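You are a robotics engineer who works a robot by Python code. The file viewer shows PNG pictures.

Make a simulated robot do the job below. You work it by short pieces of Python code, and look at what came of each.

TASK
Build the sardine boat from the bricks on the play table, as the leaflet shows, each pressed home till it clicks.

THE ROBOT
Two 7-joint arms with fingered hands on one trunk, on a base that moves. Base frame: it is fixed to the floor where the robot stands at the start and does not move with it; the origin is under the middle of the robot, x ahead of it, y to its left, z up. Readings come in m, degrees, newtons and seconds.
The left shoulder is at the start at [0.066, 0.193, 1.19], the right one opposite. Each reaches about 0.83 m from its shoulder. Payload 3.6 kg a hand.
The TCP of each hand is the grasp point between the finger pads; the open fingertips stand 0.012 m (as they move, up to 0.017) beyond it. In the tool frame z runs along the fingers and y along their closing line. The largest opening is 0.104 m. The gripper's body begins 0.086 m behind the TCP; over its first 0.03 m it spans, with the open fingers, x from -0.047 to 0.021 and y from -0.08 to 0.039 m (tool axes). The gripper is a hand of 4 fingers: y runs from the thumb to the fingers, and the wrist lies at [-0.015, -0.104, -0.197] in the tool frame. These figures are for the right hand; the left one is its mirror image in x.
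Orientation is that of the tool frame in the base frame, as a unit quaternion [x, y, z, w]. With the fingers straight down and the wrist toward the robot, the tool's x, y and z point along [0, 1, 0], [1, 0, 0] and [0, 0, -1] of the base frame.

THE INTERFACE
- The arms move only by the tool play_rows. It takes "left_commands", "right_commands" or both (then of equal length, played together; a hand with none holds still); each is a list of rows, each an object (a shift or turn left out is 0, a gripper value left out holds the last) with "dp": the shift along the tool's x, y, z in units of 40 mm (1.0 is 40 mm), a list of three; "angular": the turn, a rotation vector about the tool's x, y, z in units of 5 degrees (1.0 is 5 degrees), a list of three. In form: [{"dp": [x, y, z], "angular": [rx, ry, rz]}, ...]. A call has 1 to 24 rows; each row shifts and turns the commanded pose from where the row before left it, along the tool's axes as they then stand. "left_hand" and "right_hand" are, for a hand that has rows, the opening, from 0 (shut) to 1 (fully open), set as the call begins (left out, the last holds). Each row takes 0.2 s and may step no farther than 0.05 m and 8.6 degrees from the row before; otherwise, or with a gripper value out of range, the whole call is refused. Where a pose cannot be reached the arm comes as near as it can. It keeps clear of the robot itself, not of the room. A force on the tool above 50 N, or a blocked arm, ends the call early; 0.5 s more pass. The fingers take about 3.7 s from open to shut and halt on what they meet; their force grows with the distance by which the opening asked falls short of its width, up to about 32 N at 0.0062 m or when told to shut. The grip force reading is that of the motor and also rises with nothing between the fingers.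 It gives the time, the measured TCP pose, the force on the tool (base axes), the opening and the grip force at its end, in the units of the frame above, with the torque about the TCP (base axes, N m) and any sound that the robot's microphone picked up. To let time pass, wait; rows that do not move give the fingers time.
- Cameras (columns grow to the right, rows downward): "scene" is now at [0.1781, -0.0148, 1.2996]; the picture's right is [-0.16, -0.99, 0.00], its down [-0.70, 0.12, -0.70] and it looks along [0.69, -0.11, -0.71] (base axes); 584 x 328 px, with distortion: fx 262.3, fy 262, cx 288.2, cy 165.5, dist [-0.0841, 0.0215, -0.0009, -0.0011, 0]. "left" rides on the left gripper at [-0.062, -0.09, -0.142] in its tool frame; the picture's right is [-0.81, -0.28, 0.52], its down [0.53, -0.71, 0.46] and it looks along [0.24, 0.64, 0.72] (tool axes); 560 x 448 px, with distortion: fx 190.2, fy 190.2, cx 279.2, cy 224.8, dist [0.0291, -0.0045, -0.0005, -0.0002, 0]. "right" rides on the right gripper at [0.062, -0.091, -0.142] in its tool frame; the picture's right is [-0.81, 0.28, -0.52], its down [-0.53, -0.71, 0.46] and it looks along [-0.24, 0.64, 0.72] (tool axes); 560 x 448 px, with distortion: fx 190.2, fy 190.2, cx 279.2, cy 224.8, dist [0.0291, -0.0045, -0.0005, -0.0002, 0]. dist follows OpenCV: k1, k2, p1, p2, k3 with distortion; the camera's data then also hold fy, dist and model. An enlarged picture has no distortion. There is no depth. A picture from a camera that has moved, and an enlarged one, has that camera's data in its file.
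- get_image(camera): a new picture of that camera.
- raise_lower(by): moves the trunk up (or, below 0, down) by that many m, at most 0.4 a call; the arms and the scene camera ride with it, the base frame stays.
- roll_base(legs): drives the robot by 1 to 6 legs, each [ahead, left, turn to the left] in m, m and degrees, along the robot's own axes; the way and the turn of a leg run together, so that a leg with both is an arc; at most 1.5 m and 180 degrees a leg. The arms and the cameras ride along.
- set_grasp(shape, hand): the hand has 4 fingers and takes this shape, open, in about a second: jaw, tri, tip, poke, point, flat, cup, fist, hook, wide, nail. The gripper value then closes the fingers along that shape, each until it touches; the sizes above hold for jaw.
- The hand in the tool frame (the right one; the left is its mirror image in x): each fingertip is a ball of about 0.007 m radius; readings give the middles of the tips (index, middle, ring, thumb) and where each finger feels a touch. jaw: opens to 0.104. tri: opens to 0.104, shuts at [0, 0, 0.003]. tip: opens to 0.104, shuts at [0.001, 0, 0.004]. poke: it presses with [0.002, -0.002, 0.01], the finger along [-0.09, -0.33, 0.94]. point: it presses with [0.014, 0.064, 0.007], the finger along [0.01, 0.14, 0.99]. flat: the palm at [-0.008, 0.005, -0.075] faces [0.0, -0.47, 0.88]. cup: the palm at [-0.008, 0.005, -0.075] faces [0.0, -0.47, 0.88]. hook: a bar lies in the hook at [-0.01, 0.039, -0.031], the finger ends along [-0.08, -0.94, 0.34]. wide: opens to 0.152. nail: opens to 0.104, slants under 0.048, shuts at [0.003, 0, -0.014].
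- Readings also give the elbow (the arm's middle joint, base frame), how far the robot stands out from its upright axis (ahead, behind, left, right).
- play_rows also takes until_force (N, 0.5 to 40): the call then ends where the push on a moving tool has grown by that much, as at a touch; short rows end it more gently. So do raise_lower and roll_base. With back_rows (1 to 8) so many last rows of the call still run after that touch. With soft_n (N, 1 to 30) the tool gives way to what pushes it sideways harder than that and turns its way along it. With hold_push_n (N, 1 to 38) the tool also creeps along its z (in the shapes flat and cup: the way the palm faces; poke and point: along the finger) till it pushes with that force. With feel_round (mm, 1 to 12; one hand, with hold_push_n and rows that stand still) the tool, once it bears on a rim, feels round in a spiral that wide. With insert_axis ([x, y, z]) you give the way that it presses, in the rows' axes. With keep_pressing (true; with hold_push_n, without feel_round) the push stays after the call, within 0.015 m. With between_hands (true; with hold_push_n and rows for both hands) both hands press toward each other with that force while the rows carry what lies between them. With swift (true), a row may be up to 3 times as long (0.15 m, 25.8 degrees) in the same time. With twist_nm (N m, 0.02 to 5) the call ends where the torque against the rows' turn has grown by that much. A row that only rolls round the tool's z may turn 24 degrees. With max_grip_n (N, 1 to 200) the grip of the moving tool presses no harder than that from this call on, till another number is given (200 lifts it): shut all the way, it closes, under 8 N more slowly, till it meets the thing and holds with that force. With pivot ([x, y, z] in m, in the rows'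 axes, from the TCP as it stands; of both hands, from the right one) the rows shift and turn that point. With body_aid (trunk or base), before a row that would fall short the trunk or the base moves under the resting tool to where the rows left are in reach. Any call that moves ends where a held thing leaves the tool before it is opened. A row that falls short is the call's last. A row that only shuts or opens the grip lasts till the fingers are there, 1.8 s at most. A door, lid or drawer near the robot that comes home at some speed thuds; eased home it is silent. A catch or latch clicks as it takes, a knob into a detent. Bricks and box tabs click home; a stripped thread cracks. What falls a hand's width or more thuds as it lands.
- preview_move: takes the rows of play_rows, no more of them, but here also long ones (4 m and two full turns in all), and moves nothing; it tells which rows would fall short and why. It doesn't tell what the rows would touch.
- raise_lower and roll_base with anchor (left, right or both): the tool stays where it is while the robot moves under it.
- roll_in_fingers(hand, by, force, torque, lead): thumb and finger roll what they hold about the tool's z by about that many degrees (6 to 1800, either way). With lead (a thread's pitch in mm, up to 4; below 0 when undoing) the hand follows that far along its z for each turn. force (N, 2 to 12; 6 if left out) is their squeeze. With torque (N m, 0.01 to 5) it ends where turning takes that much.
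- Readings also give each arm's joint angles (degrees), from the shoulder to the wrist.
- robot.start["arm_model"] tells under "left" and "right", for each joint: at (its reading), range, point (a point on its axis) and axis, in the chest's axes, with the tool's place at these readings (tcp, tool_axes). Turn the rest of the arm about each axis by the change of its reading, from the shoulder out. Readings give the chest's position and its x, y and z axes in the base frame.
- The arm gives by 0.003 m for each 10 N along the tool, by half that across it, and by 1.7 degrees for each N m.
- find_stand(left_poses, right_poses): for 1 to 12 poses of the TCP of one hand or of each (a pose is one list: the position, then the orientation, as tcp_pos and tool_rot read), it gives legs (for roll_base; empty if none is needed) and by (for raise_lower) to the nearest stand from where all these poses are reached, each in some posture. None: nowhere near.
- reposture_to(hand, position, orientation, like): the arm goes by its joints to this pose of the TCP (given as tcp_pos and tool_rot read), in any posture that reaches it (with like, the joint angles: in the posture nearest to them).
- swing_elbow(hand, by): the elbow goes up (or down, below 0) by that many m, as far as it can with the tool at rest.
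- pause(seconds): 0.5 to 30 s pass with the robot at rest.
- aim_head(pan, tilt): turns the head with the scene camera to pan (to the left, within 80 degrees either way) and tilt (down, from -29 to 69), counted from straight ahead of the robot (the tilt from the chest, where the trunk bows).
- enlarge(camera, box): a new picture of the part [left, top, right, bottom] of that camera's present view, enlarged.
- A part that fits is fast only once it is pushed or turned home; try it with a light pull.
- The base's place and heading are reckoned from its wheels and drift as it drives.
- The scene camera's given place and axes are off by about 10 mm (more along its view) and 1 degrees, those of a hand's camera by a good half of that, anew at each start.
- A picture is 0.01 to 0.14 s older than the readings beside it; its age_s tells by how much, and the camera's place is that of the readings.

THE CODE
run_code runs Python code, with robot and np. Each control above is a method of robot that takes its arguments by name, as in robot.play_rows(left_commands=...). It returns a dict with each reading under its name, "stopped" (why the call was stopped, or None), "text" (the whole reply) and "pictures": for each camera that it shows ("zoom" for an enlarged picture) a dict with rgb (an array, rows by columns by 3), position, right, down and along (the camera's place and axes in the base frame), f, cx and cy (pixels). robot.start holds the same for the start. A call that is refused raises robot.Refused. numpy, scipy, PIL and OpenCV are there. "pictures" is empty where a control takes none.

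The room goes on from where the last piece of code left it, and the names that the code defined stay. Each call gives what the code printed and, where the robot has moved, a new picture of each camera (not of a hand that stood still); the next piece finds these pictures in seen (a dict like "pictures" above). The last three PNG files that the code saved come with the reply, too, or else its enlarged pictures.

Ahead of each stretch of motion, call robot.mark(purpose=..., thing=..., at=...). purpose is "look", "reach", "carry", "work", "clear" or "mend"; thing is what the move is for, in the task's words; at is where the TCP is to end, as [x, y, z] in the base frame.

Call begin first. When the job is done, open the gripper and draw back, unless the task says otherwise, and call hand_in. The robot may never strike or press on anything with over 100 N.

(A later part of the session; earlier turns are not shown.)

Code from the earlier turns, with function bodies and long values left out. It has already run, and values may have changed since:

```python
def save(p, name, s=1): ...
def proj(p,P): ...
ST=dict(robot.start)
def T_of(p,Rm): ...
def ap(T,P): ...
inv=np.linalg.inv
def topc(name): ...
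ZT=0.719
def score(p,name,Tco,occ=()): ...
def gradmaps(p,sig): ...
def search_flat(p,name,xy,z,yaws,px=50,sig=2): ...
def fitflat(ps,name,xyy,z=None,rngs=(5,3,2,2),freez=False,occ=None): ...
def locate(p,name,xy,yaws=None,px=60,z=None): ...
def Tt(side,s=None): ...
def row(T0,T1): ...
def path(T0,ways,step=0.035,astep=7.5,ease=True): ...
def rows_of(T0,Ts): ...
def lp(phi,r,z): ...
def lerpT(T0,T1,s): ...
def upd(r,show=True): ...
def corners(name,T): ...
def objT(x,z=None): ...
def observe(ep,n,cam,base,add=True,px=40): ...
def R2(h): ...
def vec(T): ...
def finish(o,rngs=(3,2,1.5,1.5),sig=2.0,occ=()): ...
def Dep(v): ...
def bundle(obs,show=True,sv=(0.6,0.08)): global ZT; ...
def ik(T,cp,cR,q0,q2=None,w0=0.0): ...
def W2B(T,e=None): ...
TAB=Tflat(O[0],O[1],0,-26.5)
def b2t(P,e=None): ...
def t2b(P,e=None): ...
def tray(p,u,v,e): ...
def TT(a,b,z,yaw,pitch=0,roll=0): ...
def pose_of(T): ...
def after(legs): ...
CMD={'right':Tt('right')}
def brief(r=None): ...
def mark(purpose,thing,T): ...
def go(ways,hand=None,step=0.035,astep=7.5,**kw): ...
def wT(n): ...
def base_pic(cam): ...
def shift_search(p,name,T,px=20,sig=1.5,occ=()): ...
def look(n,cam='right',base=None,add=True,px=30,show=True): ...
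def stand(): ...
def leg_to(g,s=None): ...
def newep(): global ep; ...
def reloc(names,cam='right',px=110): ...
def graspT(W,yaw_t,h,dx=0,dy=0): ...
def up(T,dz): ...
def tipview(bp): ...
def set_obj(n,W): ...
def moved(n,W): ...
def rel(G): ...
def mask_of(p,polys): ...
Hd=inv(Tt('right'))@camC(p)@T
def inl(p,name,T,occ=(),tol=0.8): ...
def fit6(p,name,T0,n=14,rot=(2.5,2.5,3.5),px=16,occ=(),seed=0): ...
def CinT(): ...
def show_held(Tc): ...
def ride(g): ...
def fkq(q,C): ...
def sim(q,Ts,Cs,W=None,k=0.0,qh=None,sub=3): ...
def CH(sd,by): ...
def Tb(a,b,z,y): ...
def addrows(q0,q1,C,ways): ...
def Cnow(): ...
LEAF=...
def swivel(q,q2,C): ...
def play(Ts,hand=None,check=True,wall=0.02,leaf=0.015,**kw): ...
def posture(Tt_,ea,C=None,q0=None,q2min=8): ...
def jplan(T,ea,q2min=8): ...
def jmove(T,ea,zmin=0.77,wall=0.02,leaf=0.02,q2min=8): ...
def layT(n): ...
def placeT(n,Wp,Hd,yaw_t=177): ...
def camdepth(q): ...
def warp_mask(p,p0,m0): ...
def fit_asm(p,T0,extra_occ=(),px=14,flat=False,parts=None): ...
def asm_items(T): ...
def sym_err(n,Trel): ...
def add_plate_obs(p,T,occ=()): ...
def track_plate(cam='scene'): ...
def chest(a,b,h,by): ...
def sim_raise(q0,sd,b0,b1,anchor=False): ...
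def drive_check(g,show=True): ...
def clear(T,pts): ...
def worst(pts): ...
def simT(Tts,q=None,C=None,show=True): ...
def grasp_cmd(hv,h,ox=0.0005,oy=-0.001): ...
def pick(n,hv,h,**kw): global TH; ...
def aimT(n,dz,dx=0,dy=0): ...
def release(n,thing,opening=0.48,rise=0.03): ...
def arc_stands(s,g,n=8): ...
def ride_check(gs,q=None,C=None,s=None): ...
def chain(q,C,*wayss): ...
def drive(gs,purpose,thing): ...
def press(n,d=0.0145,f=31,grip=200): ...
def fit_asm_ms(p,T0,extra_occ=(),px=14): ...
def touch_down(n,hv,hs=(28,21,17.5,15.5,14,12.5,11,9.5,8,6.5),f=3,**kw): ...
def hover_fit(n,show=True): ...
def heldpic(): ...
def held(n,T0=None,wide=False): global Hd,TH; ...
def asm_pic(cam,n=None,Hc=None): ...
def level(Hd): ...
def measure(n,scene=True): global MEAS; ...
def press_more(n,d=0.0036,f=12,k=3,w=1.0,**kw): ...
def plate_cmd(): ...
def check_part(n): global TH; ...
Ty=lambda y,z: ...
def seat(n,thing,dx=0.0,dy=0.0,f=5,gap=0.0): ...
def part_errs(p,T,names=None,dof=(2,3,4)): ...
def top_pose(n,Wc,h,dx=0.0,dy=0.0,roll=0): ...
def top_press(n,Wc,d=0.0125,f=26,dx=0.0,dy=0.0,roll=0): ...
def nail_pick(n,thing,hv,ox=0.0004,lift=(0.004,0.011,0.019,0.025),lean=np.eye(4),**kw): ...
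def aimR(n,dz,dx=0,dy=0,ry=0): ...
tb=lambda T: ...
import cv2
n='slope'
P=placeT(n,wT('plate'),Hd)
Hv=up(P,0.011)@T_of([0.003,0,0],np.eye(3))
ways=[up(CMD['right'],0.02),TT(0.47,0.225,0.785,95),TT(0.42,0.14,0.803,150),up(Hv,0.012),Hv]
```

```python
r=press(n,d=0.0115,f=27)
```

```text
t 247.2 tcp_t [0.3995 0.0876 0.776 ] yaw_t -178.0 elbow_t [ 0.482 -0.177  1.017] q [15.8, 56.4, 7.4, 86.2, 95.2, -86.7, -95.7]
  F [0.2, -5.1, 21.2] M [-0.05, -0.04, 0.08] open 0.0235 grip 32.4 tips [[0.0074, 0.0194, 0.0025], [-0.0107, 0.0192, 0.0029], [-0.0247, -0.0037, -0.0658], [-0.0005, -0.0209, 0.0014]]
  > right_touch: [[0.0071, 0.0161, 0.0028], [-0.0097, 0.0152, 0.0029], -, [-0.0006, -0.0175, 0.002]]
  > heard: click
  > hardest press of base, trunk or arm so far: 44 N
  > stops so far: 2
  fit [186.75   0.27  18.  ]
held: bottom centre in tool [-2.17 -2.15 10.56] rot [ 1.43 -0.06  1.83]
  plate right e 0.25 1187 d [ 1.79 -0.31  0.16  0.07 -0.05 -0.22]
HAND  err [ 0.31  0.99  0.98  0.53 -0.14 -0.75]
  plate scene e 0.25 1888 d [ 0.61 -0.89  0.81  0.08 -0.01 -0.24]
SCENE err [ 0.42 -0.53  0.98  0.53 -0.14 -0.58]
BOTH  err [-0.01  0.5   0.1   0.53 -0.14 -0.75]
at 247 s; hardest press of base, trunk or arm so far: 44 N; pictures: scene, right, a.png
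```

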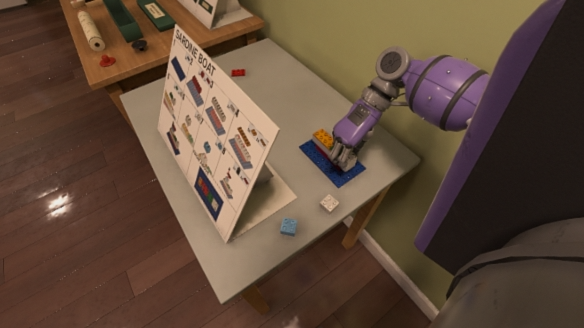

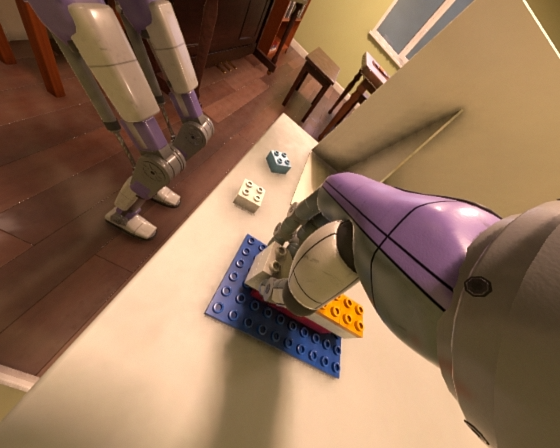

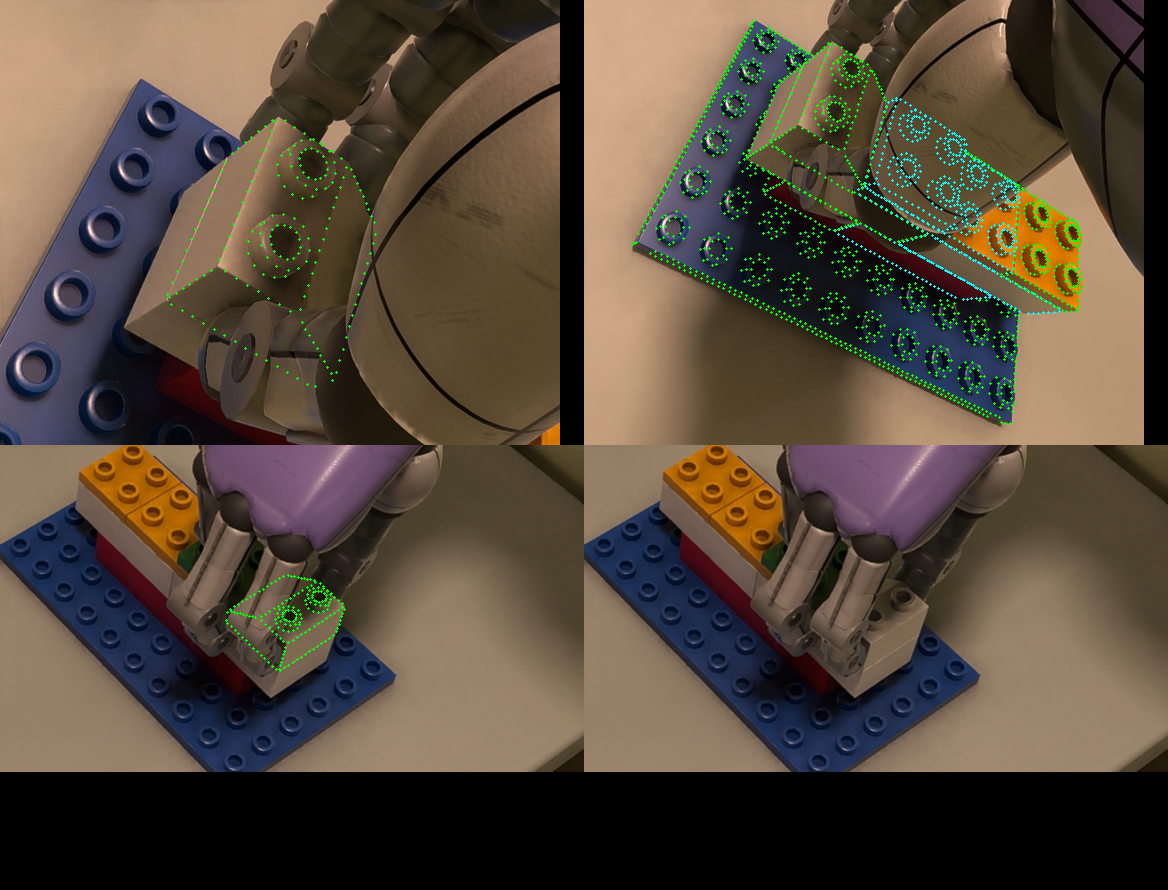

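```python
r=release('slope','white slope brick',0.47)
q=ST['right_joint angles'];C=Cnow();cur=tb(CMD['right'])
for yw in (188.5,98.5):
    G=tb(graspT(wT('w22'),yw,0.017));print('w22',yw,G[:3,3])
    P=Tb(0.397,0.169,ZT+0.0511+0.017,182)
    q1=chain(q,C,[up(cur,0.03),up(lerpT(cur,G,.7),0.045),up(G,0.028)],[G],[up(G,0.03),up(lerpT(G,P,0.6),0.04),up(P,0.012)],[P])
    for yw2 in (133,223,43):
        G=tb(graspT(wT('lblue'),yw2,0.017));print(' lblue',yw2,G[:3,3])
        P2=up(P,0.0192)
        q2=chain(q1,C,[up(P,0.03),Tb(0.30,0.06,0.80,(182+yw2)/2),up(G,0.028)],[G],[up(G,0.03),Tb(0.30,0.06,0.81,(182+yw2)/2),up(P2,0.012)],[P2],[up(P2,0.03)])
```

```text
t 250.2 tcp_t [0.3998 0.0869 0.7771] yaw_t -178.1 elbow_t [ 0.483 -0.178  1.018] q [15.3, 56.5, 7.9, 86.7, 95.4, -86.7, -95.2]
  F [0.2, 0.0, 0.0] M [0.03, 0.03, 0.03] open 0.0485 grip 0.1 tips [[0.0086, 0.0308, 0.0039], [-0.0088, 0.0303, 0.0041], [-0.0244, -0.0067, -0.0555], [0.0003, -0.0336, 0.0026]]
  > right_mean force: [0.08, 0.06, 0.47]
  > hardest press of base, trunk or arm so far: 44 N
  > stops so far: 2
w22 188.5 [0.3044 0.0346 0.7356]
  sim: wall 0.041 bulb (worst 0.014) leaf 0.110 knuck table 0.179 err 0.000 elbow [ 0.472 -0.213  1.003] q [  6.  52.   6. 108.  88. -80. -85.] min q2,q4,q6 [ 52.  88. -88.]
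  sim: wall 0.091 fore (worst 0.043) leaf 0.118 knuck table 0.157 err 0.000 elbow [ 0.464 -0.212  0.992] q [  7.  50.   2. 104.  86. -79. -89.] min q2,q4,q6 [ 50. 104. -79.]
  sim: wall 0.057 bulb (worst 0.032) leaf 0.103 knuck table 0.170 err 0.000 elbow [ 0.459 -0.098  1.016] q [ 42.  54.  -6.  72.  90. -93. -95.] min q2,q4,q6 [ 52.  72. -93.]
  sim: wall 0.058 bulb (worst 0.035) leaf 0.121 knuck table 0.196 err 0.000 elbow [ 0.455 -0.097  1.012] q [ 42.  53.  -7.  70.  90. -92. -96.] min q2,q4,q6 [ 53.  70. -92.]
 lblue 133 [0.197  0.0438 0.7356]
  sim: wall 0.055 bulb (worst 0.026) leaf 0.025 knuck table 0.136 err 0.000 elbow [ 0.384 -0.291  0.937] q [ -3.  29.   3. 132.  39. -65. -20.] min q2,q4,q6 [ 29.  73. -93.]
  sim: wall 0.181 elbow (worst 0.055) leaf 0.038 knuck table 0.125 err 0.000 elbow [ 0.378 -0.295  0.934] q [ -3.  28.   1. 127.  39. -60. -23.] min q2,q4,q6 [ 28. 127. -60.]
  sim: wall 0.051 fore (worst 0.026) leaf 0.023 knuck table 0.132 err 0.000 elbow [ 0.468 -0.1    1.028] q [ 42.  57.  -8.  75.  94. -93. -93.] min q2,q4,q6 [ 29.  75. -93.]
  sim: wall 0.054 bulb (worst 0.032) leaf 0.126 knuck table 0.213 err 0.000 elbow [ 0.465 -0.099  1.024] q [ 42.  56.  -8.  73.  93. -92. -94.] min q2,q4,q6 [ 56.  73. -92.]
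  sim: wall 0.051 bulb (worst 0.028) leaf 0.135 knuck table 0.233 err 0.000 elbow [ 0.472 -0.1    1.035] q [ 42.  58.  -7.  77.  95. -94. -91.] min q2,q4,q6 [ 58.  77. -94.]
 lblue 223 [0.197  0.0438 0.7356]
  sim: wall 0.056 bulb (worst 0.033) leaf -0.001 wrist table 0.156 err 0.000 elbow [ 0.418 -0.119  0.961] q [ 35.  44. -24. 107.  80. -97. -93.] min q2,q4,q6 [ 44.  73. -97.]
  sim: wall 0.148 elbow (worst 0.101) leaf 0.013 wrist table 0.141 err 0.000 elbow [ 0.411 -0.122  0.955] q [ 34.  42. -26. 103.  78. -95. -96.] min q2,q4,q6 [ 42. 103. -95.]
  sim: wall 0.054 bulb (worst 0.030) leaf 0.005 wrist table 0.150 err 0.000 elbow [ 0.465 -0.099  1.024] q [ 41.  55.  -6.  75.  92. -94. -93.] min q2,q4,q6 [ 43.  75. -96.]
  sim: wall 0.056 bulb (worst 0.032) leaf 0.126 knuck table 0.211 err 0.000 elbow [ 0.461 -0.099  1.02 ] q [ 41.  55.  -6.  73.  91. -93. -94.] min q2,q4,q6 [ 55.  73. -93.]
  sim: wall 0.052 bulb (worst 0.028) leaf 0.135 knuck table 0.229 err 0.000 elbow [ 0.469 -0.1    1.03 ] q [ 42.  57.  -5.  77.  93. -95. -90.] min q2,q4,q6 [ 57.  77. -95.]
 lblue 43 [0.197  0.0438 0.7356]
  sim: wall 0.053 bulb (worst 0.022) leaf 0.057 cuff table 0.118 err 0.000 elbow [ 0.118 -0.324  0.918] q [ -1. -21.  -4. 132. -46. -76.  43.] min q2,q4,q6 [-21.  73. -93.]
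  sim: wall 0.365 knuck (worst 0.145) leaf 0.059 cuff table 0.113 err 0.000 elbow [ 0.124 -0.327  0.917] q [ -1. -20.  -3. 128. -46. -72.  46.] min q2,q4,q6 [-20. 128. -72.]
  sim: wall 0.052 fore (worst 0.023) leaf 0.050 knuck table 0.119 err 0.000 elbow [ 0.466 -0.099  1.025] q [ 42.  56.  -6.  75.  92. -94. -93.] min q2,q4,q6 [-21.  75. -94.]
  sim: wall 0.055 bulb (worst 0.032) leaf 0.126 knuck table 0.212 err 0.000 elbow [ 0.463 -0.099  1.021] q [ 42.  55.  -7.  73.  92. -93. -94.] min q2,q4,q6 [ 55.  73. -93.]
  sim: wall 0.052 bulb (worst 0.028) leaf 0.135 knuck table 0.230 err 0.000 elbow [ 0.47  -0.1    1.031] q [ 42.  57.  -5.  77.  94. -95. -91.] min q2,q4,q6 [ 57.  77. -95.]
w22 98.5 [0.3044 0.0346 0.7356]
  sim: wall 0.039 fore (worst 0.011) leaf 0.116 knuck table 0.137 err 0.000 elbow [ 0.333 -0.355  0.939] q [-12.  16.  22. 134.  30. -63.  -7.] min q2,q4,q6 [ 16.  89. -88.]
  sim: wall 0.214 bulb (worst 0.034) leaf 0.112 knuck table 0.126 err 0.000 elbow [ 0.327 -0.356  0.936] q [-12.  14.  20. 129.  29. -58.  -9.] min q2,q4,q6 [ 14. 129. -58.]
  sim: wall 0.056 bulb (worst 0.024) leaf 0.104 knuck table 0.133 err 0.000 elbow [ 0.46  -0.098  1.018] q [ 42.  54.  -7.  72.  91. -93. -95.] min q2,q4,q6 [ 15.  72. -93.]
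  sim: wall 0.058 bulb (worst 0.035) leaf 0.121 knuck table 0.197 err 0.000 elbow [ 0.456 -0.097  1.014] q [ 42.  53.  -8.  70.  90. -92. -96.] min q2,q4,q6 [ 53.  70. -92.]
 lblue 133 [0.197  0.0438 0.7356]
  sim: wall 0.054 bulb (worst 0.026) leaf 0.025 knuck table 0.138 err 0.000 elbow [ 0.388 -0.29   0.939] q [ -3.  30.   3. 132.  39. -64. -20.] min q2,q4,q6 [ 30.  73. -93.]
  sim: wall 0.177 elbow (worst 0.055) leaf 0.038 knuck table 0.126 err 0.000 elbow [ 0.382 -0.293  0.936] q [ -3.  29.   1. 127.  39. -60. -22.] min q2,q4,q6 [ 29. 127. -60.]
  sim: wall 0.050 fore (worst 0.026) leaf 0.023 knuck table 0.133 err 0.000 elbow [ 0.469 -0.1    1.03 ] q [ 42.  57.  -8.  75.  94. -92. -93.] min q2,q4,q6 [ 29.  75. -92.]
  sim: wall 0.054 bulb (worst 0.032) leaf 0.126 knuck table 0.214 err 0.000 elbow [ 0.466 -0.099  1.026] q [ 42.  56.  -9.  73.  93. -92. -94.] min q2,q4,q6 [ 56.  73. -92.]
  sim: wall 0.050 bulb (worst 0.028) leaf 0.135 knuck table 0.234 err 0.000 elbow [ 0.473 -0.1    1.036] q [ 42.  58.  -7.  77.  95. -93. -91.] min q2,q4,q6 [ 58.  77. -93.]
 lblue 223 [0.197  0.0438 0.7356]
  sim: wall 0.056 bulb (worst 0.033) leaf -0.001 wrist table 0.157 err 0.000 elbow [ 0.419 -0.118  0.963] q [ 35.  44. -25. 107.  81. -97. -93.] min q2,q4,q6 [ 44.  73. -97.]
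  sim: wall 0.147 elbow (worst 0.101) leaf 0.013 wrist table 0.141 err 0.000 elbow [ 0.412 -0.122  0.956] q [ 34.  42. -26. 103.  78. -95. -96.] min q2,q4,q6 [ 42. 103. -95.]
  sim: wall 0.054 bulb (worst 0.030) leaf 0.005 wrist table 0.151 err 0.000 elbow [ 0.465 -0.099  1.025] q [ 42.  56.  -6.  75.  92. -94. -93.] min q2,q4,q6 [ 43.  75. -96.]
  sim: wall 0.055 bulb (worst 0.032) leaf 0.126 knuck table 0.211 err 0.000 elbow [ 0.462 -0.099  1.021] q [ 42.  55.  -7.  73.  92. -93. -94.] min q2,q4,q6 [ 55.  73. -93.]
  sim: wall 0.052 bulb (worst 0.028) leaf 0.135 knuck table 0.230 err 0.000 elbow [ 0.47  -0.1    1.031] q [ 42.  57.  -5.  77.  93. -95. -91.] min q2,q4,q6 [ 57.  77. -95.]
 lblue 43 [0.197  0.0438 0.7356]
  sim: wall 0.052 fore (worst 0.022) leaf 0.057 cuff table 0.118 err 0.000 elbow [ 0.118 -0.324  0.918] q [ -1. -21.  -4. 132. -46. -76.  43.] min q2,q4,q6 [-21.  73. -93.]
  sim: wall 0.365 knuck (worst 0.145) leaf 0.059 cuff table 0.113 err 0.000 elbow [ 0.124 -0.327  0.917] q [ -1. -20.  -3. 128. -46. -72.  46.] min q2,q4,q6 [-20. 128. -72.]
  sim: wall 0.052 fore (worst 0.023) leaf 0.050 knuck table 0.119 err 0.000 elbow [ 0.466 -0.099  1.025] q [ 42.  56.  -6.  75.  92. -94. -93.] min q2,q4,q6 [-21.  75. -94.]
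  sim: wall 0.055 bulb (worst 0.032) leaf 0.126 knuck table 0.212 err 0.000 elbow [ 0.463 -0.099  1.021] q [ 42.  55.  -7.  73.  92. -93. -94.] min q2,q4,q6 [ 55.  73. -93.]
  sim: wall 0.052 bulb (worst 0.028) leaf 0.135 knuck table 0.230 err 0.000 elbow [ 0.47  -0.1    1.032] q [ 42.  57.  -6.  77.  94. -95. -91.] min q2,q4,q6 [ 57.  77. -95.]
at 250 s; hardest press of base, trunk or arm so far: 44 N; pictures: scene, right
```

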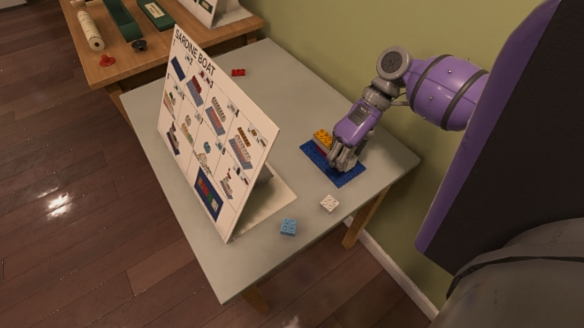

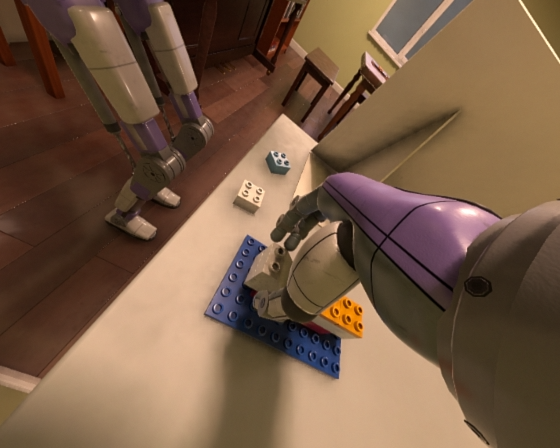

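```python
n='w22';G=graspT(wT(n),188.5,0.016);mark('reach','white 2x2 brick',G)
ways=[up(CMD['right'],0.024)@T_of([0.004,0,0],np.eye(3)),TT(0.37,0.052,0.804,184),up(G,0.028)]
for T in path(CMD['right'],ways): print((ap(inv(wT('plate'))@T,[0,-0.033,0.011])*1e3).round(0),end=' ')
r=go(ways);hv=hover_fit(n)
```

```text
[52. 32. 58.] [70. 18. 73.] [87. -6. 74.] [ 96. -32.  63.] [ 99. -56.  44.] [ 98. -67.  33.]   sim: wall 0.041 bulb (worst 0.014) leaf 0.111 knuck table 0.178 err 0.000 elbow [ 0.472 -0.214  1.002] q [  6.  52.   6. 108.  88. -81. -85.] min q2,q4,q6 [ 52.  88. -88.]
t 251.8 tcp_t [0.3029 0.0353 0.7633] yaw_t -171.7 elbow_t [ 0.474 -0.215  1.002] q [5.5, 52.3, 5.6, 108.6, 87.6, -79.9, -85.1]
  F [-0.1, -0.3, 0.3] M [0.02, -0.03, 0.01] open 0.0486 grip 0.0 tips [[0.0086, 0.0308, 0.0039], [-0.0088, 0.0303, 0.0041], [-0.0244, -0.0067, -0.0555], [0.0003, -0.0336, 0.0026]]
  > hardest press of base, trunk or arm so far: 44 N
  > stops so far: 2
w22 d [-0.38 -0.07  0.94] dyaw -0.03 e 0.28 227 inl 248
held: bottom centre in tool [-0.06 -0.62 44.45] rot [  0.01   0.24 179.87]
at 252 s; hardest press of base, trunk or arm so far: 44 N; pictures: scene, right, a.png
```

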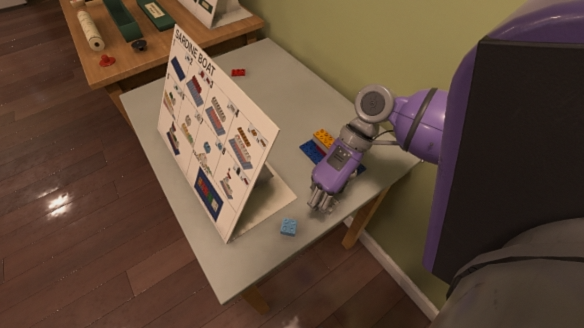

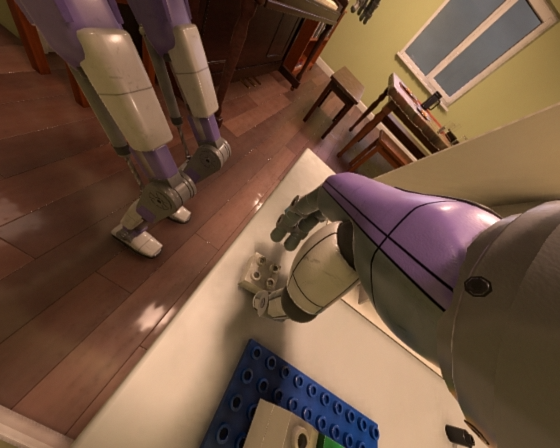

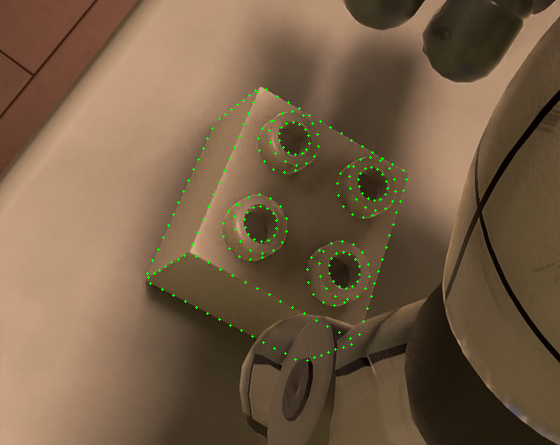

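```python
def pick2(n,hv,h=0.016,ox=0.0,oy=-0.0015,**kw):
    G=grasp_cmd(hv,h,ox=ox,oy=oy)
    r=go([G],step=0.012,hand=0.41,**kw);assert not r['stopped']
    r=play([G],hand=0.0,check=False,max_grip_n=10)
    p=held(n,inv(CinT())@inv(G)@hv['Wc']);assert ST['right_grip_force']>7 and ST['right_opening']>0.022 and np.abs(Hd[:2,3]).max()<0.004
    return p
p=pick2(n,hv)
track_plate()
P=placeT(n,wT('plate'),Hd);Hv=up(P,0.011)
ways=[up(CMD['right'],0.025),TT(0.335,0.11,0.805,185),up(Hv,0.01),Hv]
for T in path(CMD['right'],ways): print(((inv(wT('plate'))@T@Hd)[:3,3]*1e3).round(0),end=' ')
mark('carry','white 2x2 brick',P)
r=go(ways);measure(n)
```

```text
sim: wall 0.086 fore (worst 0.039) leaf 0.113 knuck table 0.156 err 0.000 elbow [ 0.463 -0.212  0.992] q [  7.  50.   2. 104.  86. -79. -89.] min q2,q4,q6 [ 50. 104. -80.]
t 253.0 tcp_t [0.3017 0.034  0.7352] yaw_t -171.7 elbow_t [ 0.466 -0.211  0.992] q [7.4, 50.1, 2.0, 104.2, 85.6, -78.3, -88.4]
  F [0.0, -0.1, -0.1] M [-0.01, 0.04, -0.01] open 0.0439 grip 0.0 tips [[0.0078, 0.0281, 0.0043], [-0.0089, 0.0281, 0.004], [-0.0249, -0.0078, -0.0544], [-0.001, -0.0284, 0.0012]]
  > hardest press of base, trunk or arm so far: 44 N
  > stops so far: 2
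t 254.7 tcp_t [0.3017 0.0338 0.7354] yaw_t -171.7 elbow_t [ 0.466 -0.211  0.992] q [7.3, 50.1, 2.0, 104.3, 85.6, -78.3, -88.4]
  F [0.0, 0.0, 0.2] M [0.04, -0.02, -0.03] open 0.0284 grip 9.9 tips [[0.0083, 0.0185, 0.004], [-0.0077, 0.0191, 0.0043], [-0.0252, -0.0073, -0.0613], [0.0008, -0.023, 0.003]]
  > right_mean force: [0.11, -0.02, 0.01]
  > right_touch: [[0.0088, 0.0142, 0.0041], [-0.0076, 0.0141, 0.0046], -, [0.0003, -0.0172, 0.0027]]
  > hardest press of base, trunk or arm so far: 44 N
  > stops so far: 2
  fit [200.02   0.26  18.  ]
held: bottom centre in tool [ 0.34 -1.99 15.93] rot [   0.24   -0.42 -179.02]
  plate scene e 0.25 1476 d [ 0.97 -0.55  0.94  0.05 -0.11 -0.46]
[102. -98.  16.] [ 91. -94.  43.] [ 65. -85.  59.] [ 38. -72.  69.] [ 14. -52.  71.] [ -8. -29.  72.] [-28.  -4.  72.] [-32.   0.  62.]   sim: wall 0.056 bulb (worst 0.033) leaf 0.087 knuck table 0.169 err 0.000 elbow [ 0.457 -0.094  1.016] q [ 43.  54.  -7.  70.  90. -93. -96.] min q2,q4,q6 [ 52.  70. -94.]
t 256.8 tcp_t [0.3979 0.1714 0.7954] yaw_t -178.2 elbow_t [ 0.46  -0.095  1.018] q [42.6, 53.5, -7.2, 70.5, 90.2, -93.3, -95.5]
  F [-1.0, -0.4, 1.1] M [0.04, -0.01, 0.05] open 0.0283 grip 9.6 tips [[0.0083, 0.0185, 0.004], [-0.0077, 0.0191, 0.0043], [-0.0246, -0.005, -0.0645], [0.0008, -0.023, 0.003]]
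  > right_touch: [[0.0087, 0.0143, 0.0047], [-0.0081, 0.0135, 0.0037], -, [0.0005, -0.0182, 0.0026]]
  > hardest press of base, trunk or arm so far: 44 N
  > stops so far: 2
  fit [212.33   0.25  19.  ]
held: bottom centre in tool [ 0.53 -1.98 15.79] rot [  -0.08    0.15 -178.77]
  plate right e 0.25 1439 d [ 0.14  0.07  0.08  0.17 -0.1   0.09]
HAND  err [ 0.95  0.79 10.98 -0.51 -0.59 -0.16]
  plate scene e 0.25 1927 d [ 0.42 -0.42  0.82  0.12 -0.04  0.01]
SCENE err [ 1.27  0.24 10.98 -0.51 -0.59 -0.07]
BOTH  err [ 0.9   0.64 10.65 -0.51 -0.59 -0.16]
at 257 s; hardest press of base, trunk or arm so far: 44 N; pictures: scene, right, a.png
```

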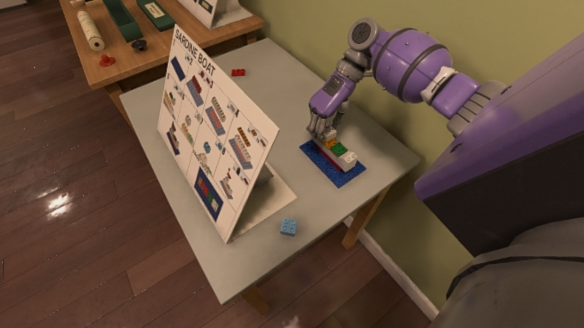

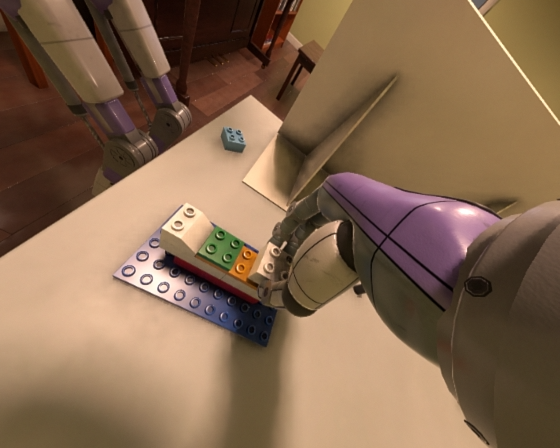

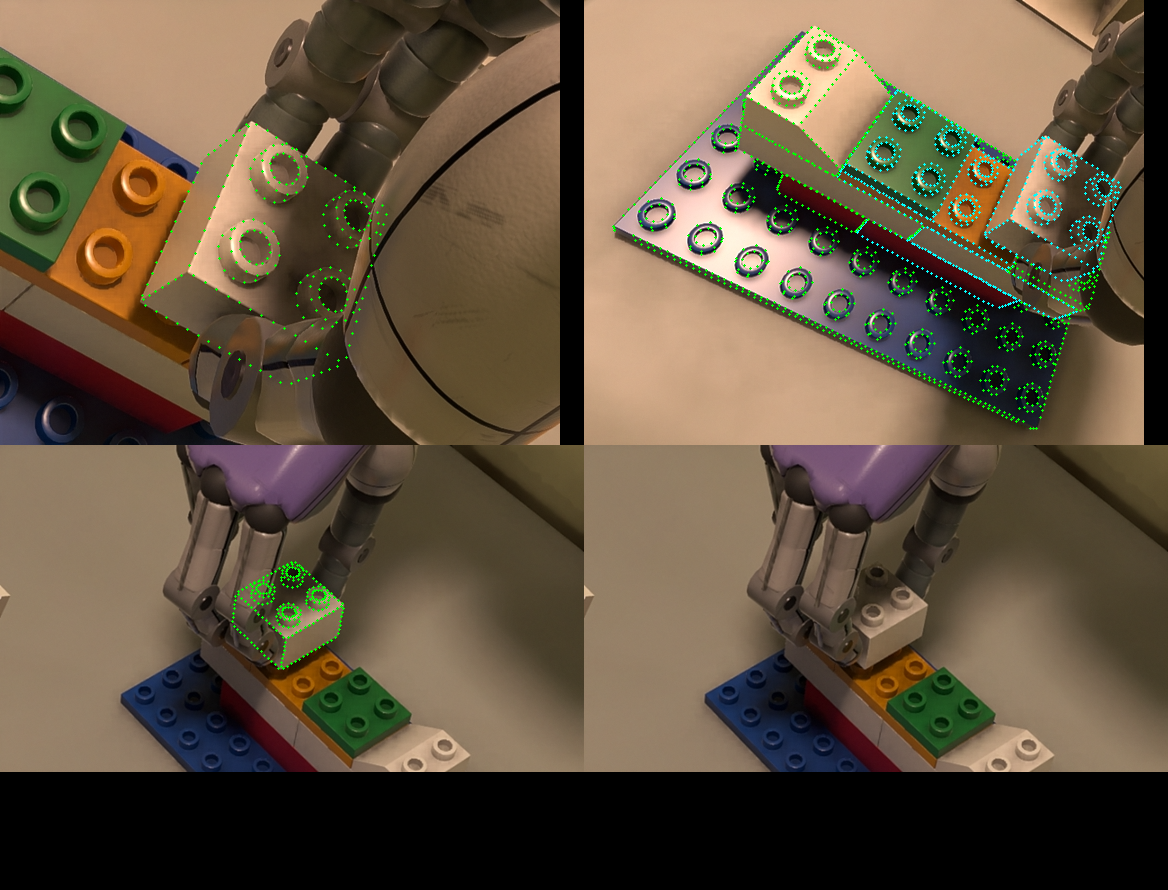

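```python
e=seat(n,'white 2x2 brick')
if abs(e[0])<0.6 and abs(e[1])<0.7 and e[2]<3.8 and np.abs(e[3:5]).max()<2: r=press(n,d=0.0115,f=27)
```

```text
t 258.2 tcp_t [0.3989 0.1715 0.7875] yaw_t -178.1 elbow_t [ 0.455 -0.095  1.012] q [42.4, 52.9, -7.5, 70.1, 89.3, -92.1, -96.3]
  F [-0.1, 0.3, 2.3] M [0.0, 0.03, -0.01] open 0.0284 grip 10.6 tips [[0.008, 0.019, 0.0039], [-0.0081, 0.0185, 0.0027], [-0.0246, -0.005, -0.0645], [0.0008, -0.023, 0.003]]
  > right_touch: [[0.0098, 0.0135, 0.0041], [-0.0078, 0.0141, 0.0043], -, [0.0005, -0.0179, 0.0032]]
  > hardest press of base, trunk or arm so far: 44 N
  > stops so far: 2
  fit [209.53   0.26  19.  ]
held: bottom centre in tool [ 0.6  -2.03 15.43] rot [  -0.15    0.37 -178.72]
  plate right e 0.25 1391 d [-0.05 -0.25 -0.28  0.24 -0.09  0.11]
HAND  err [-0.18  0.15  3.51 -0.07 -0.13 -0.26]
  plate scene e 0.25 1909 d [-0.27 -0.65  0.99  0.13 -0.03  0.07]
SCENE err [ 0.14 -0.29  3.51 -0.07 -0.12 -0.23]
BOTH  err [-0.21  0.03  3.23 -0.07 -0.13 -0.26]
t 260.2 tcp_t [0.3964 0.1733 0.7841] yaw_t -178.4 elbow_t [ 0.454 -0.094  1.012] q [42.5, 52.4, -7.6, 69.2, 89.0, -91.4, -97.1]
  F [0.0, -1.1, 18.3] M [-0.04, 0.0, -0.03] open 0.0215 grip 31.9 tips [[0.0086, 0.0176, 0.0026], [-0.0045, 0.0164, 0.0023], [-0.0253, -0.0034, -0.0652], [0.0014, -0.0221, 0.0023]]
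  > right_touch: [[0.0082, 0.0145, 0.003], [-0.0049, 0.0143, 0.003], -, [0.0005, -0.0183, 0.0018]]
  > heard: click
  > hardest press of base, trunk or arm so far: 44 N
  > stops so far: 2
  fit [218.8    0.26  18.  ]
held: bottom centre in tool [ 1.99 -2.13 14.47] rot [  -0.16    0.72 -179.6 ]
  plate right e 0.25 1390 d [ 0.09  0.28  0.68  0.06 -0.09  0.14]
HAND  err [-0.16  0.16  0.03 -0.12 -0.01  0.33]
  plate scene e 0.25 1943 d [-0.22 -0.6   0.96  0.11 -0.06  0.07]
SCENE err [ 0.19 -0.27  0.03 -0.12 -0.01  0.39]
BOTH  err [-0.17  0.04 -0.24 -0.12 -0.01  0.33]
at 260 s; hardest press of base, trunk or arm so far: 44 N; pictures: scene, right, a.png
```

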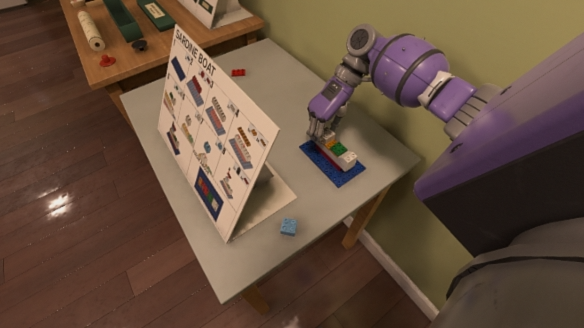

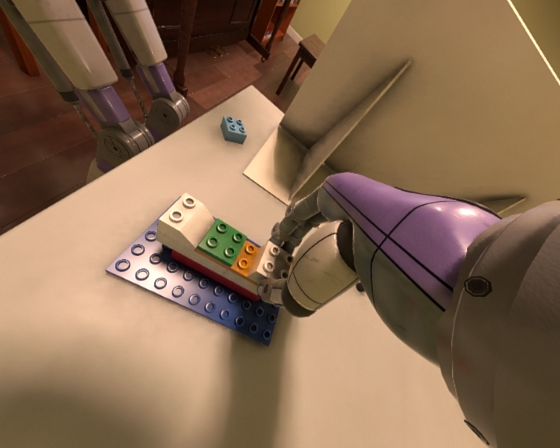

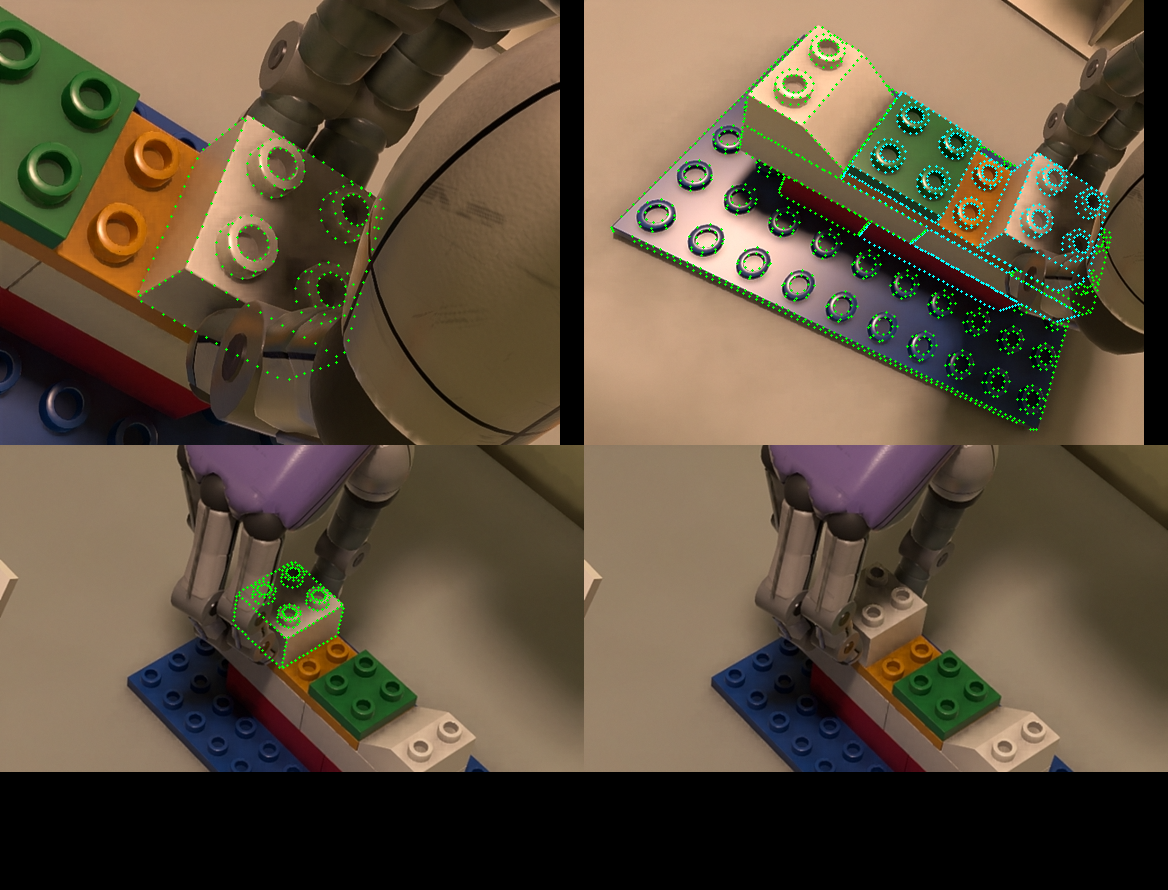

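```python
r=release('w22','white 2x2 brick',0.47)
n='lblue';G=graspT(wT(n),133,0.016)
print(LEAF.shape,LEAF.min(0),LEAF.max(0))
box=np.array([[x,y,z] for x in (-0.047,-0.01,0.024) for y in (-0.068,0,0.056) for z in (-0.129,-0.09,-0.06,-0.03,0.0)])
for dz in (0,0.028,0.05):
    Pn=ap(tb(up(G,dz)),box);D=np.linalg.norm(Pn[:,None]-LEAF[None],axis=2);i,j=np.unravel_index(D.argmin(),D.shape);print(dz,D.min().round(3),box[i],Pn[i].round(3),LEAF[j].round(3))
bp=base_pic('scene');im=bp['rgb'].copy()
pr=base_pic('right');im2=cv2.resize(pr['rgb'],None,fx=2,fy=2)
for X in LEAF[::3]:
    u=proj(pr,ap(W2B(TAB),X));u=np.ravel(u)
    if np.all(np.abs(u)<2000): cv2.circle(im2,(int(u[0]*2),int(u[1]*2)),1,(0,255,0),-1)
save(im2,'a.png')
```

```text
t 262.8 tcp_t [0.3978 0.1727 0.7854] yaw_t -178.4 elbow_t [ 0.454 -0.095  1.014] q [42.2, 52.5, -7.4, 69.8, 89.1, -91.5, -96.7]
  F [-0.4, 0.5, 0.2] M [0.02, 0.01, -0.04] open 0.0486 grip 0.0 tips [[0.0091, 0.0318, 0.0035], [-0.0097, 0.0321, 0.0031], [-0.0253, -0.0065, -0.0557], [-0.0003, -0.0329, 0.0028]]
  > right_mean force: [0.02, -0.01, 0.54]
  > hardest press of base, trunk or arm so far: 44 N
  > stops so far: 2
(1410, 3) [0.064 0.095 0.719] [0.245 0.53  0.987]
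0 0.019 [-0.01   0.056 -0.129] [0.166 0.092 0.864] [0.153 0.095 0.876]
0.028 0.005 [-0.01   0.056 -0.129] [0.166 0.092 0.892] [0.164 0.095 0.895]
0.05 0.008 [-0.01   0.056 -0.129] [0.166 0.092 0.914] [0.174 0.095 0.913]
at 263 s; hardest press of base, trunk or arm so far: 44 N; pictures: scene, right, a.png
```

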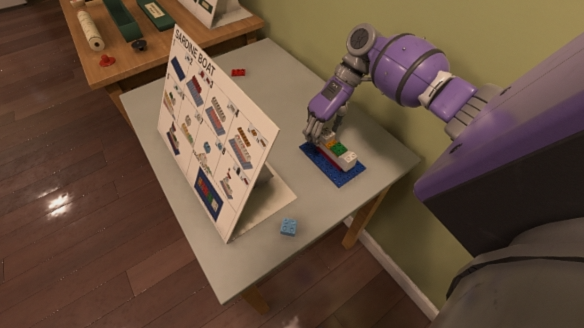

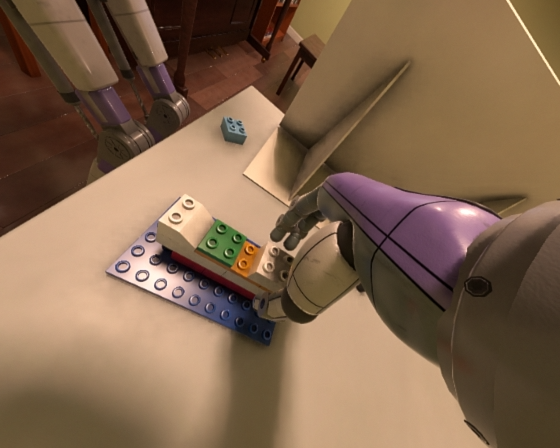

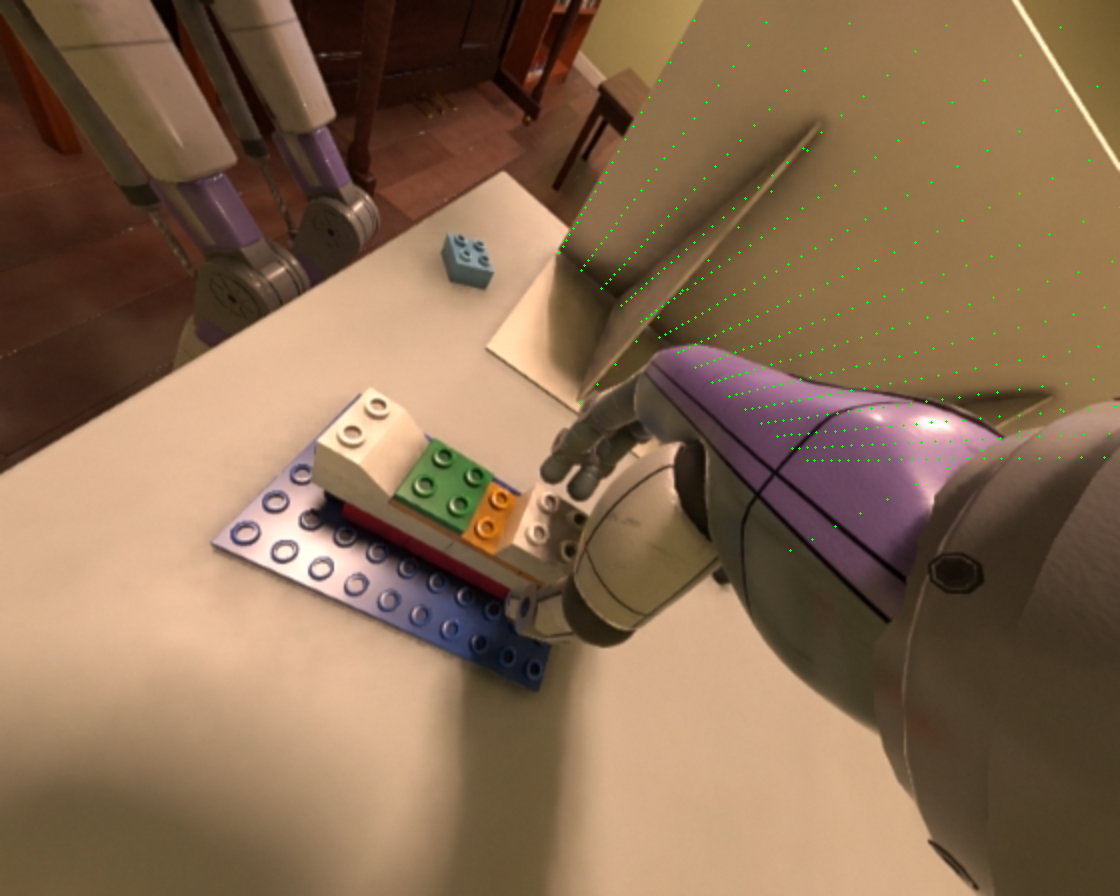

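```python
HB=np.array([[x,y,z] for x in (-0.047,-0.01,0.024) for y,z in ((0.056,0),(0.056,-0.03),(0.05,-0.06),(0.039,-0.086),(0.025,-0.116),(-0.08,-0.1),(-0.06,-0.04),(-0.045,0.005))])
def hand_leaf(Ts): return min(np.linalg.norm(ap(tb(T),HB)[:,None]-LEAF[None],axis=2).min() for T in Ts)
ways=[up(CMD['right'],0.024),TT(0.345,0.125,0.809,168),TT(0.26,0.055,0.778,143),up(G,0.025)]
Ts=path(CMD['right'],ways);print(len(Ts),hand_leaf(Ts))
for T in Ts: print((ap(inv(wT('plate'))@T,[0,-0.033,0.011])*1e3).round(0),end=' ')
assert hand_leaf(Ts)>0.02
mark('reach','light-blue 2x2 brick',G)
r=go(ways);hv=hover_fit(n)
```

```text
10 0.037381513909035664
[-34.  30.  67.] [-21.  18.  78.] [ 2. -6. 79.] [ 26. -31.  79.] [ 50. -56.  73.] [ 74. -80.  63.] [  95. -106.   52.] [ 109. -135.   43.] [ 115. -168.   34.] [ 116. -184.   30.]   sim: wall 0.056 bulb (worst 0.030) leaf 0.027 knuck table 0.135 err 0.000 elbow [ 0.387 -0.291  0.937] q [ -2.  29.   2. 131.  39. -64. -20.] min q2,q4,q6 [ 29.  71. -93.]
t 265.4 tcp_t [0.1949 0.0443 0.7601] yaw_t 132.7 elbow_t [ 0.388 -0.291  0.939] q [-2.4, 29.5, 1.8, 131.3, 38.8, -63.5, -19.8]
  F [0.1, -0.6, -0.1] M [0.03, -0.01, 0.01] open 0.0483 grip 0.0 tips [[0.0091, 0.0318, 0.0035], [-0.0097, 0.0321, 0.0031], [-0.0253, -0.0065, -0.0557], [-0.0001, -0.0315, 0.0028]]
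  > hardest press of base, trunk or arm so far: 44 N
  > stops so far: 2
lblue d [ 0.08 -0.37 -0.25] dyaw -0.03 e 0.26 227 inl 259
held: bottom centre in tool [-0.78 -1.31 40.85] rot [   0.19    0.07 -179.91]
at 265 s; hardest press of base, trunk or arm so far: 44 N; pictures: scene, right, a.png
```

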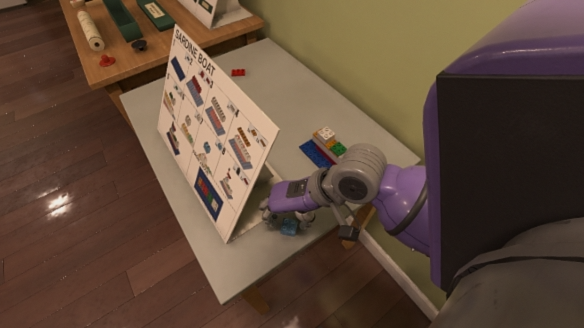

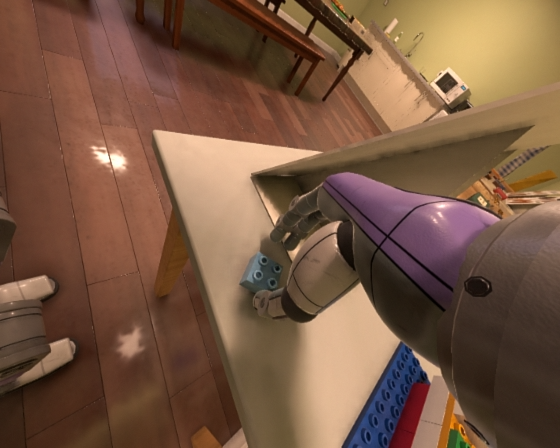

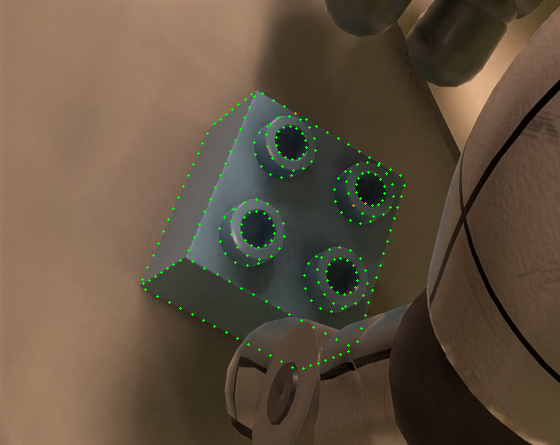

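```python
p=pick2(n,hv,ox=0.0005)
P=placeT(n,wT('plate'),Hd);Hv=up(P,0.011)
ways=[up(CMD['right'],0.018),TT(0.26,0.06,0.785,145),TT(0.345,0.125,0.82,170),up(Hv,0.009),Hv]
Ts=path(CMD['right'],ways);print(len(Ts),hand_leaf(Ts));assert hand_leaf(Ts)>0.02
for T in Ts: print(((inv(wT('plate'))@T@Hd)[:3,3]*1e3).round(0),end=' ')
mark('carry','light-blue 2x2 brick',P)
r=go(ways);measure(n)
```

```text
sim: wall 0.172 elbow (worst 0.050) leaf 0.029 knuck table 0.125 err 0.000 elbow [ 0.383 -0.292  0.935] q [ -2.  29.   0. 127.  39. -60. -22.] min q2,q4,q6 [ 29. 127. -63.]
t 266.5 tcp_t [0.1963 0.0461 0.7344] yaw_t 132.8 elbow_t [ 0.382 -0.292  0.937] q [-2.3, 28.8, 0.2, 126.7, 38.5, -59.5, -22.4]
  F [-0.3, 0.3, -0.6] M [0.0, 0.02, -0.02] open 0.0433 grip 0.1 tips [[0.009, 0.0285, 0.0038], [-0.0085, 0.0283, 0.0036], [-0.0253, -0.0073, -0.0547], [0.0004, -0.0292, 0.0023]]
  > hardest press of base, trunk or arm so far: 44 N
  > stops so far: 2
t 268.2 tcp_t [0.1961 0.0463 0.7349] yaw_t 132.8 elbow_t [ 0.382 -0.292  0.937] q [-2.3, 28.8, 0.2, 126.8, 38.5, -59.5, -22.3]
  F [0.4, 0.0, -0.2] M [0.03, -0.01, -0.01] open 0.0265 grip 10.1 tips [[0.0087, 0.0179, 0.0034], [-0.0079, 0.0199, 0.0022], [-0.0249, -0.0062, -0.0611], [0.0, -0.0232, 0.003]]
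  > right_mean force: [0.0, 0.18, 0.12]
  > right_touch: [[0.0092, 0.0136, 0.0041], [-0.008, 0.0137, 0.0027], -, [-0.0007, -0.0178, 0.0022]]
  > hardest press of base, trunk or arm so far: 44 N
  > stops so far: 2
  fit [212.19   0.27  19.  ]
held: bottom centre in tool [ 0.57 -1.58 16.37] rot [  0.06  -0.45 178.01]
10 0.03974949033211371
[  92. -205.   16.] [  89. -183.   36.] [  82. -152.   46.] [  68. -126.   58.] [  51. -102.   70.] [ 32. -78.  79.] [ 12. -54.  85.] [ -8. -29.  88.] [-29.  -3.  90.] [-32.  -0.  81.]   sim: wall 0.050 bulb (worst 0.026) leaf 0.031 knuck table 0.132 err 0.000 elbow [ 0.469 -0.102  1.028] q [ 41.  57.  -7.  74.  93. -91. -90.] min q2,q4,q6 [ 30.  74. -91.]
t 270.8 tcp_t [0.3982 0.1706 0.8158] yaw_t 178.8 elbow_t [ 0.468 -0.106  1.028] q [40.7, 56.9, -7.2, 75.0, 93.7, -90.7, -90.3]
  F [-0.6, -0.1, 0.1] M [0.01, 0.0, 0.01] open 0.0261 grip 10.0 tips [[0.0087, 0.0179, 0.0034], [-0.0095, 0.0192, 0.0035], [-0.0249, -0.0047, -0.0657], [0.0, -0.0232, 0.003]]
  > right_touch: [[0.0089, 0.0145, 0.0038], [-0.0095, 0.0139, 0.0035], -, [0.0001, -0.0182, 0.0034]]
  > hardest press of base, trunk or arm so far: 44 N
  > stops so far: 2
  fit [216.94   0.26  18.  ]
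held: bottom centre in tool [ 0.33 -1.82 16.38] rot [  0.13  -1.56 178.7 ]
  plate right e 0.25 1636 d [-0.04 -0.31  0.36  0.13 -0.12  0.6 ]
HAND  err [ 1.1   0.5  10.27  0.06  1.43 -1.06]
  plate scene e 0.25 1965 d [-0.39 -0.52  0.85  0.1  -0.03  0.46]
SCENE err [ 1.32  0.34 10.27  0.06  1.43 -0.95]
BOTH  err [ 1.12  0.47 10.16  0.06  1.43 -1.06]
at 271 s; hardest press of base, trunk or arm so far: 44 N; pictures: scene, right, a.png
```

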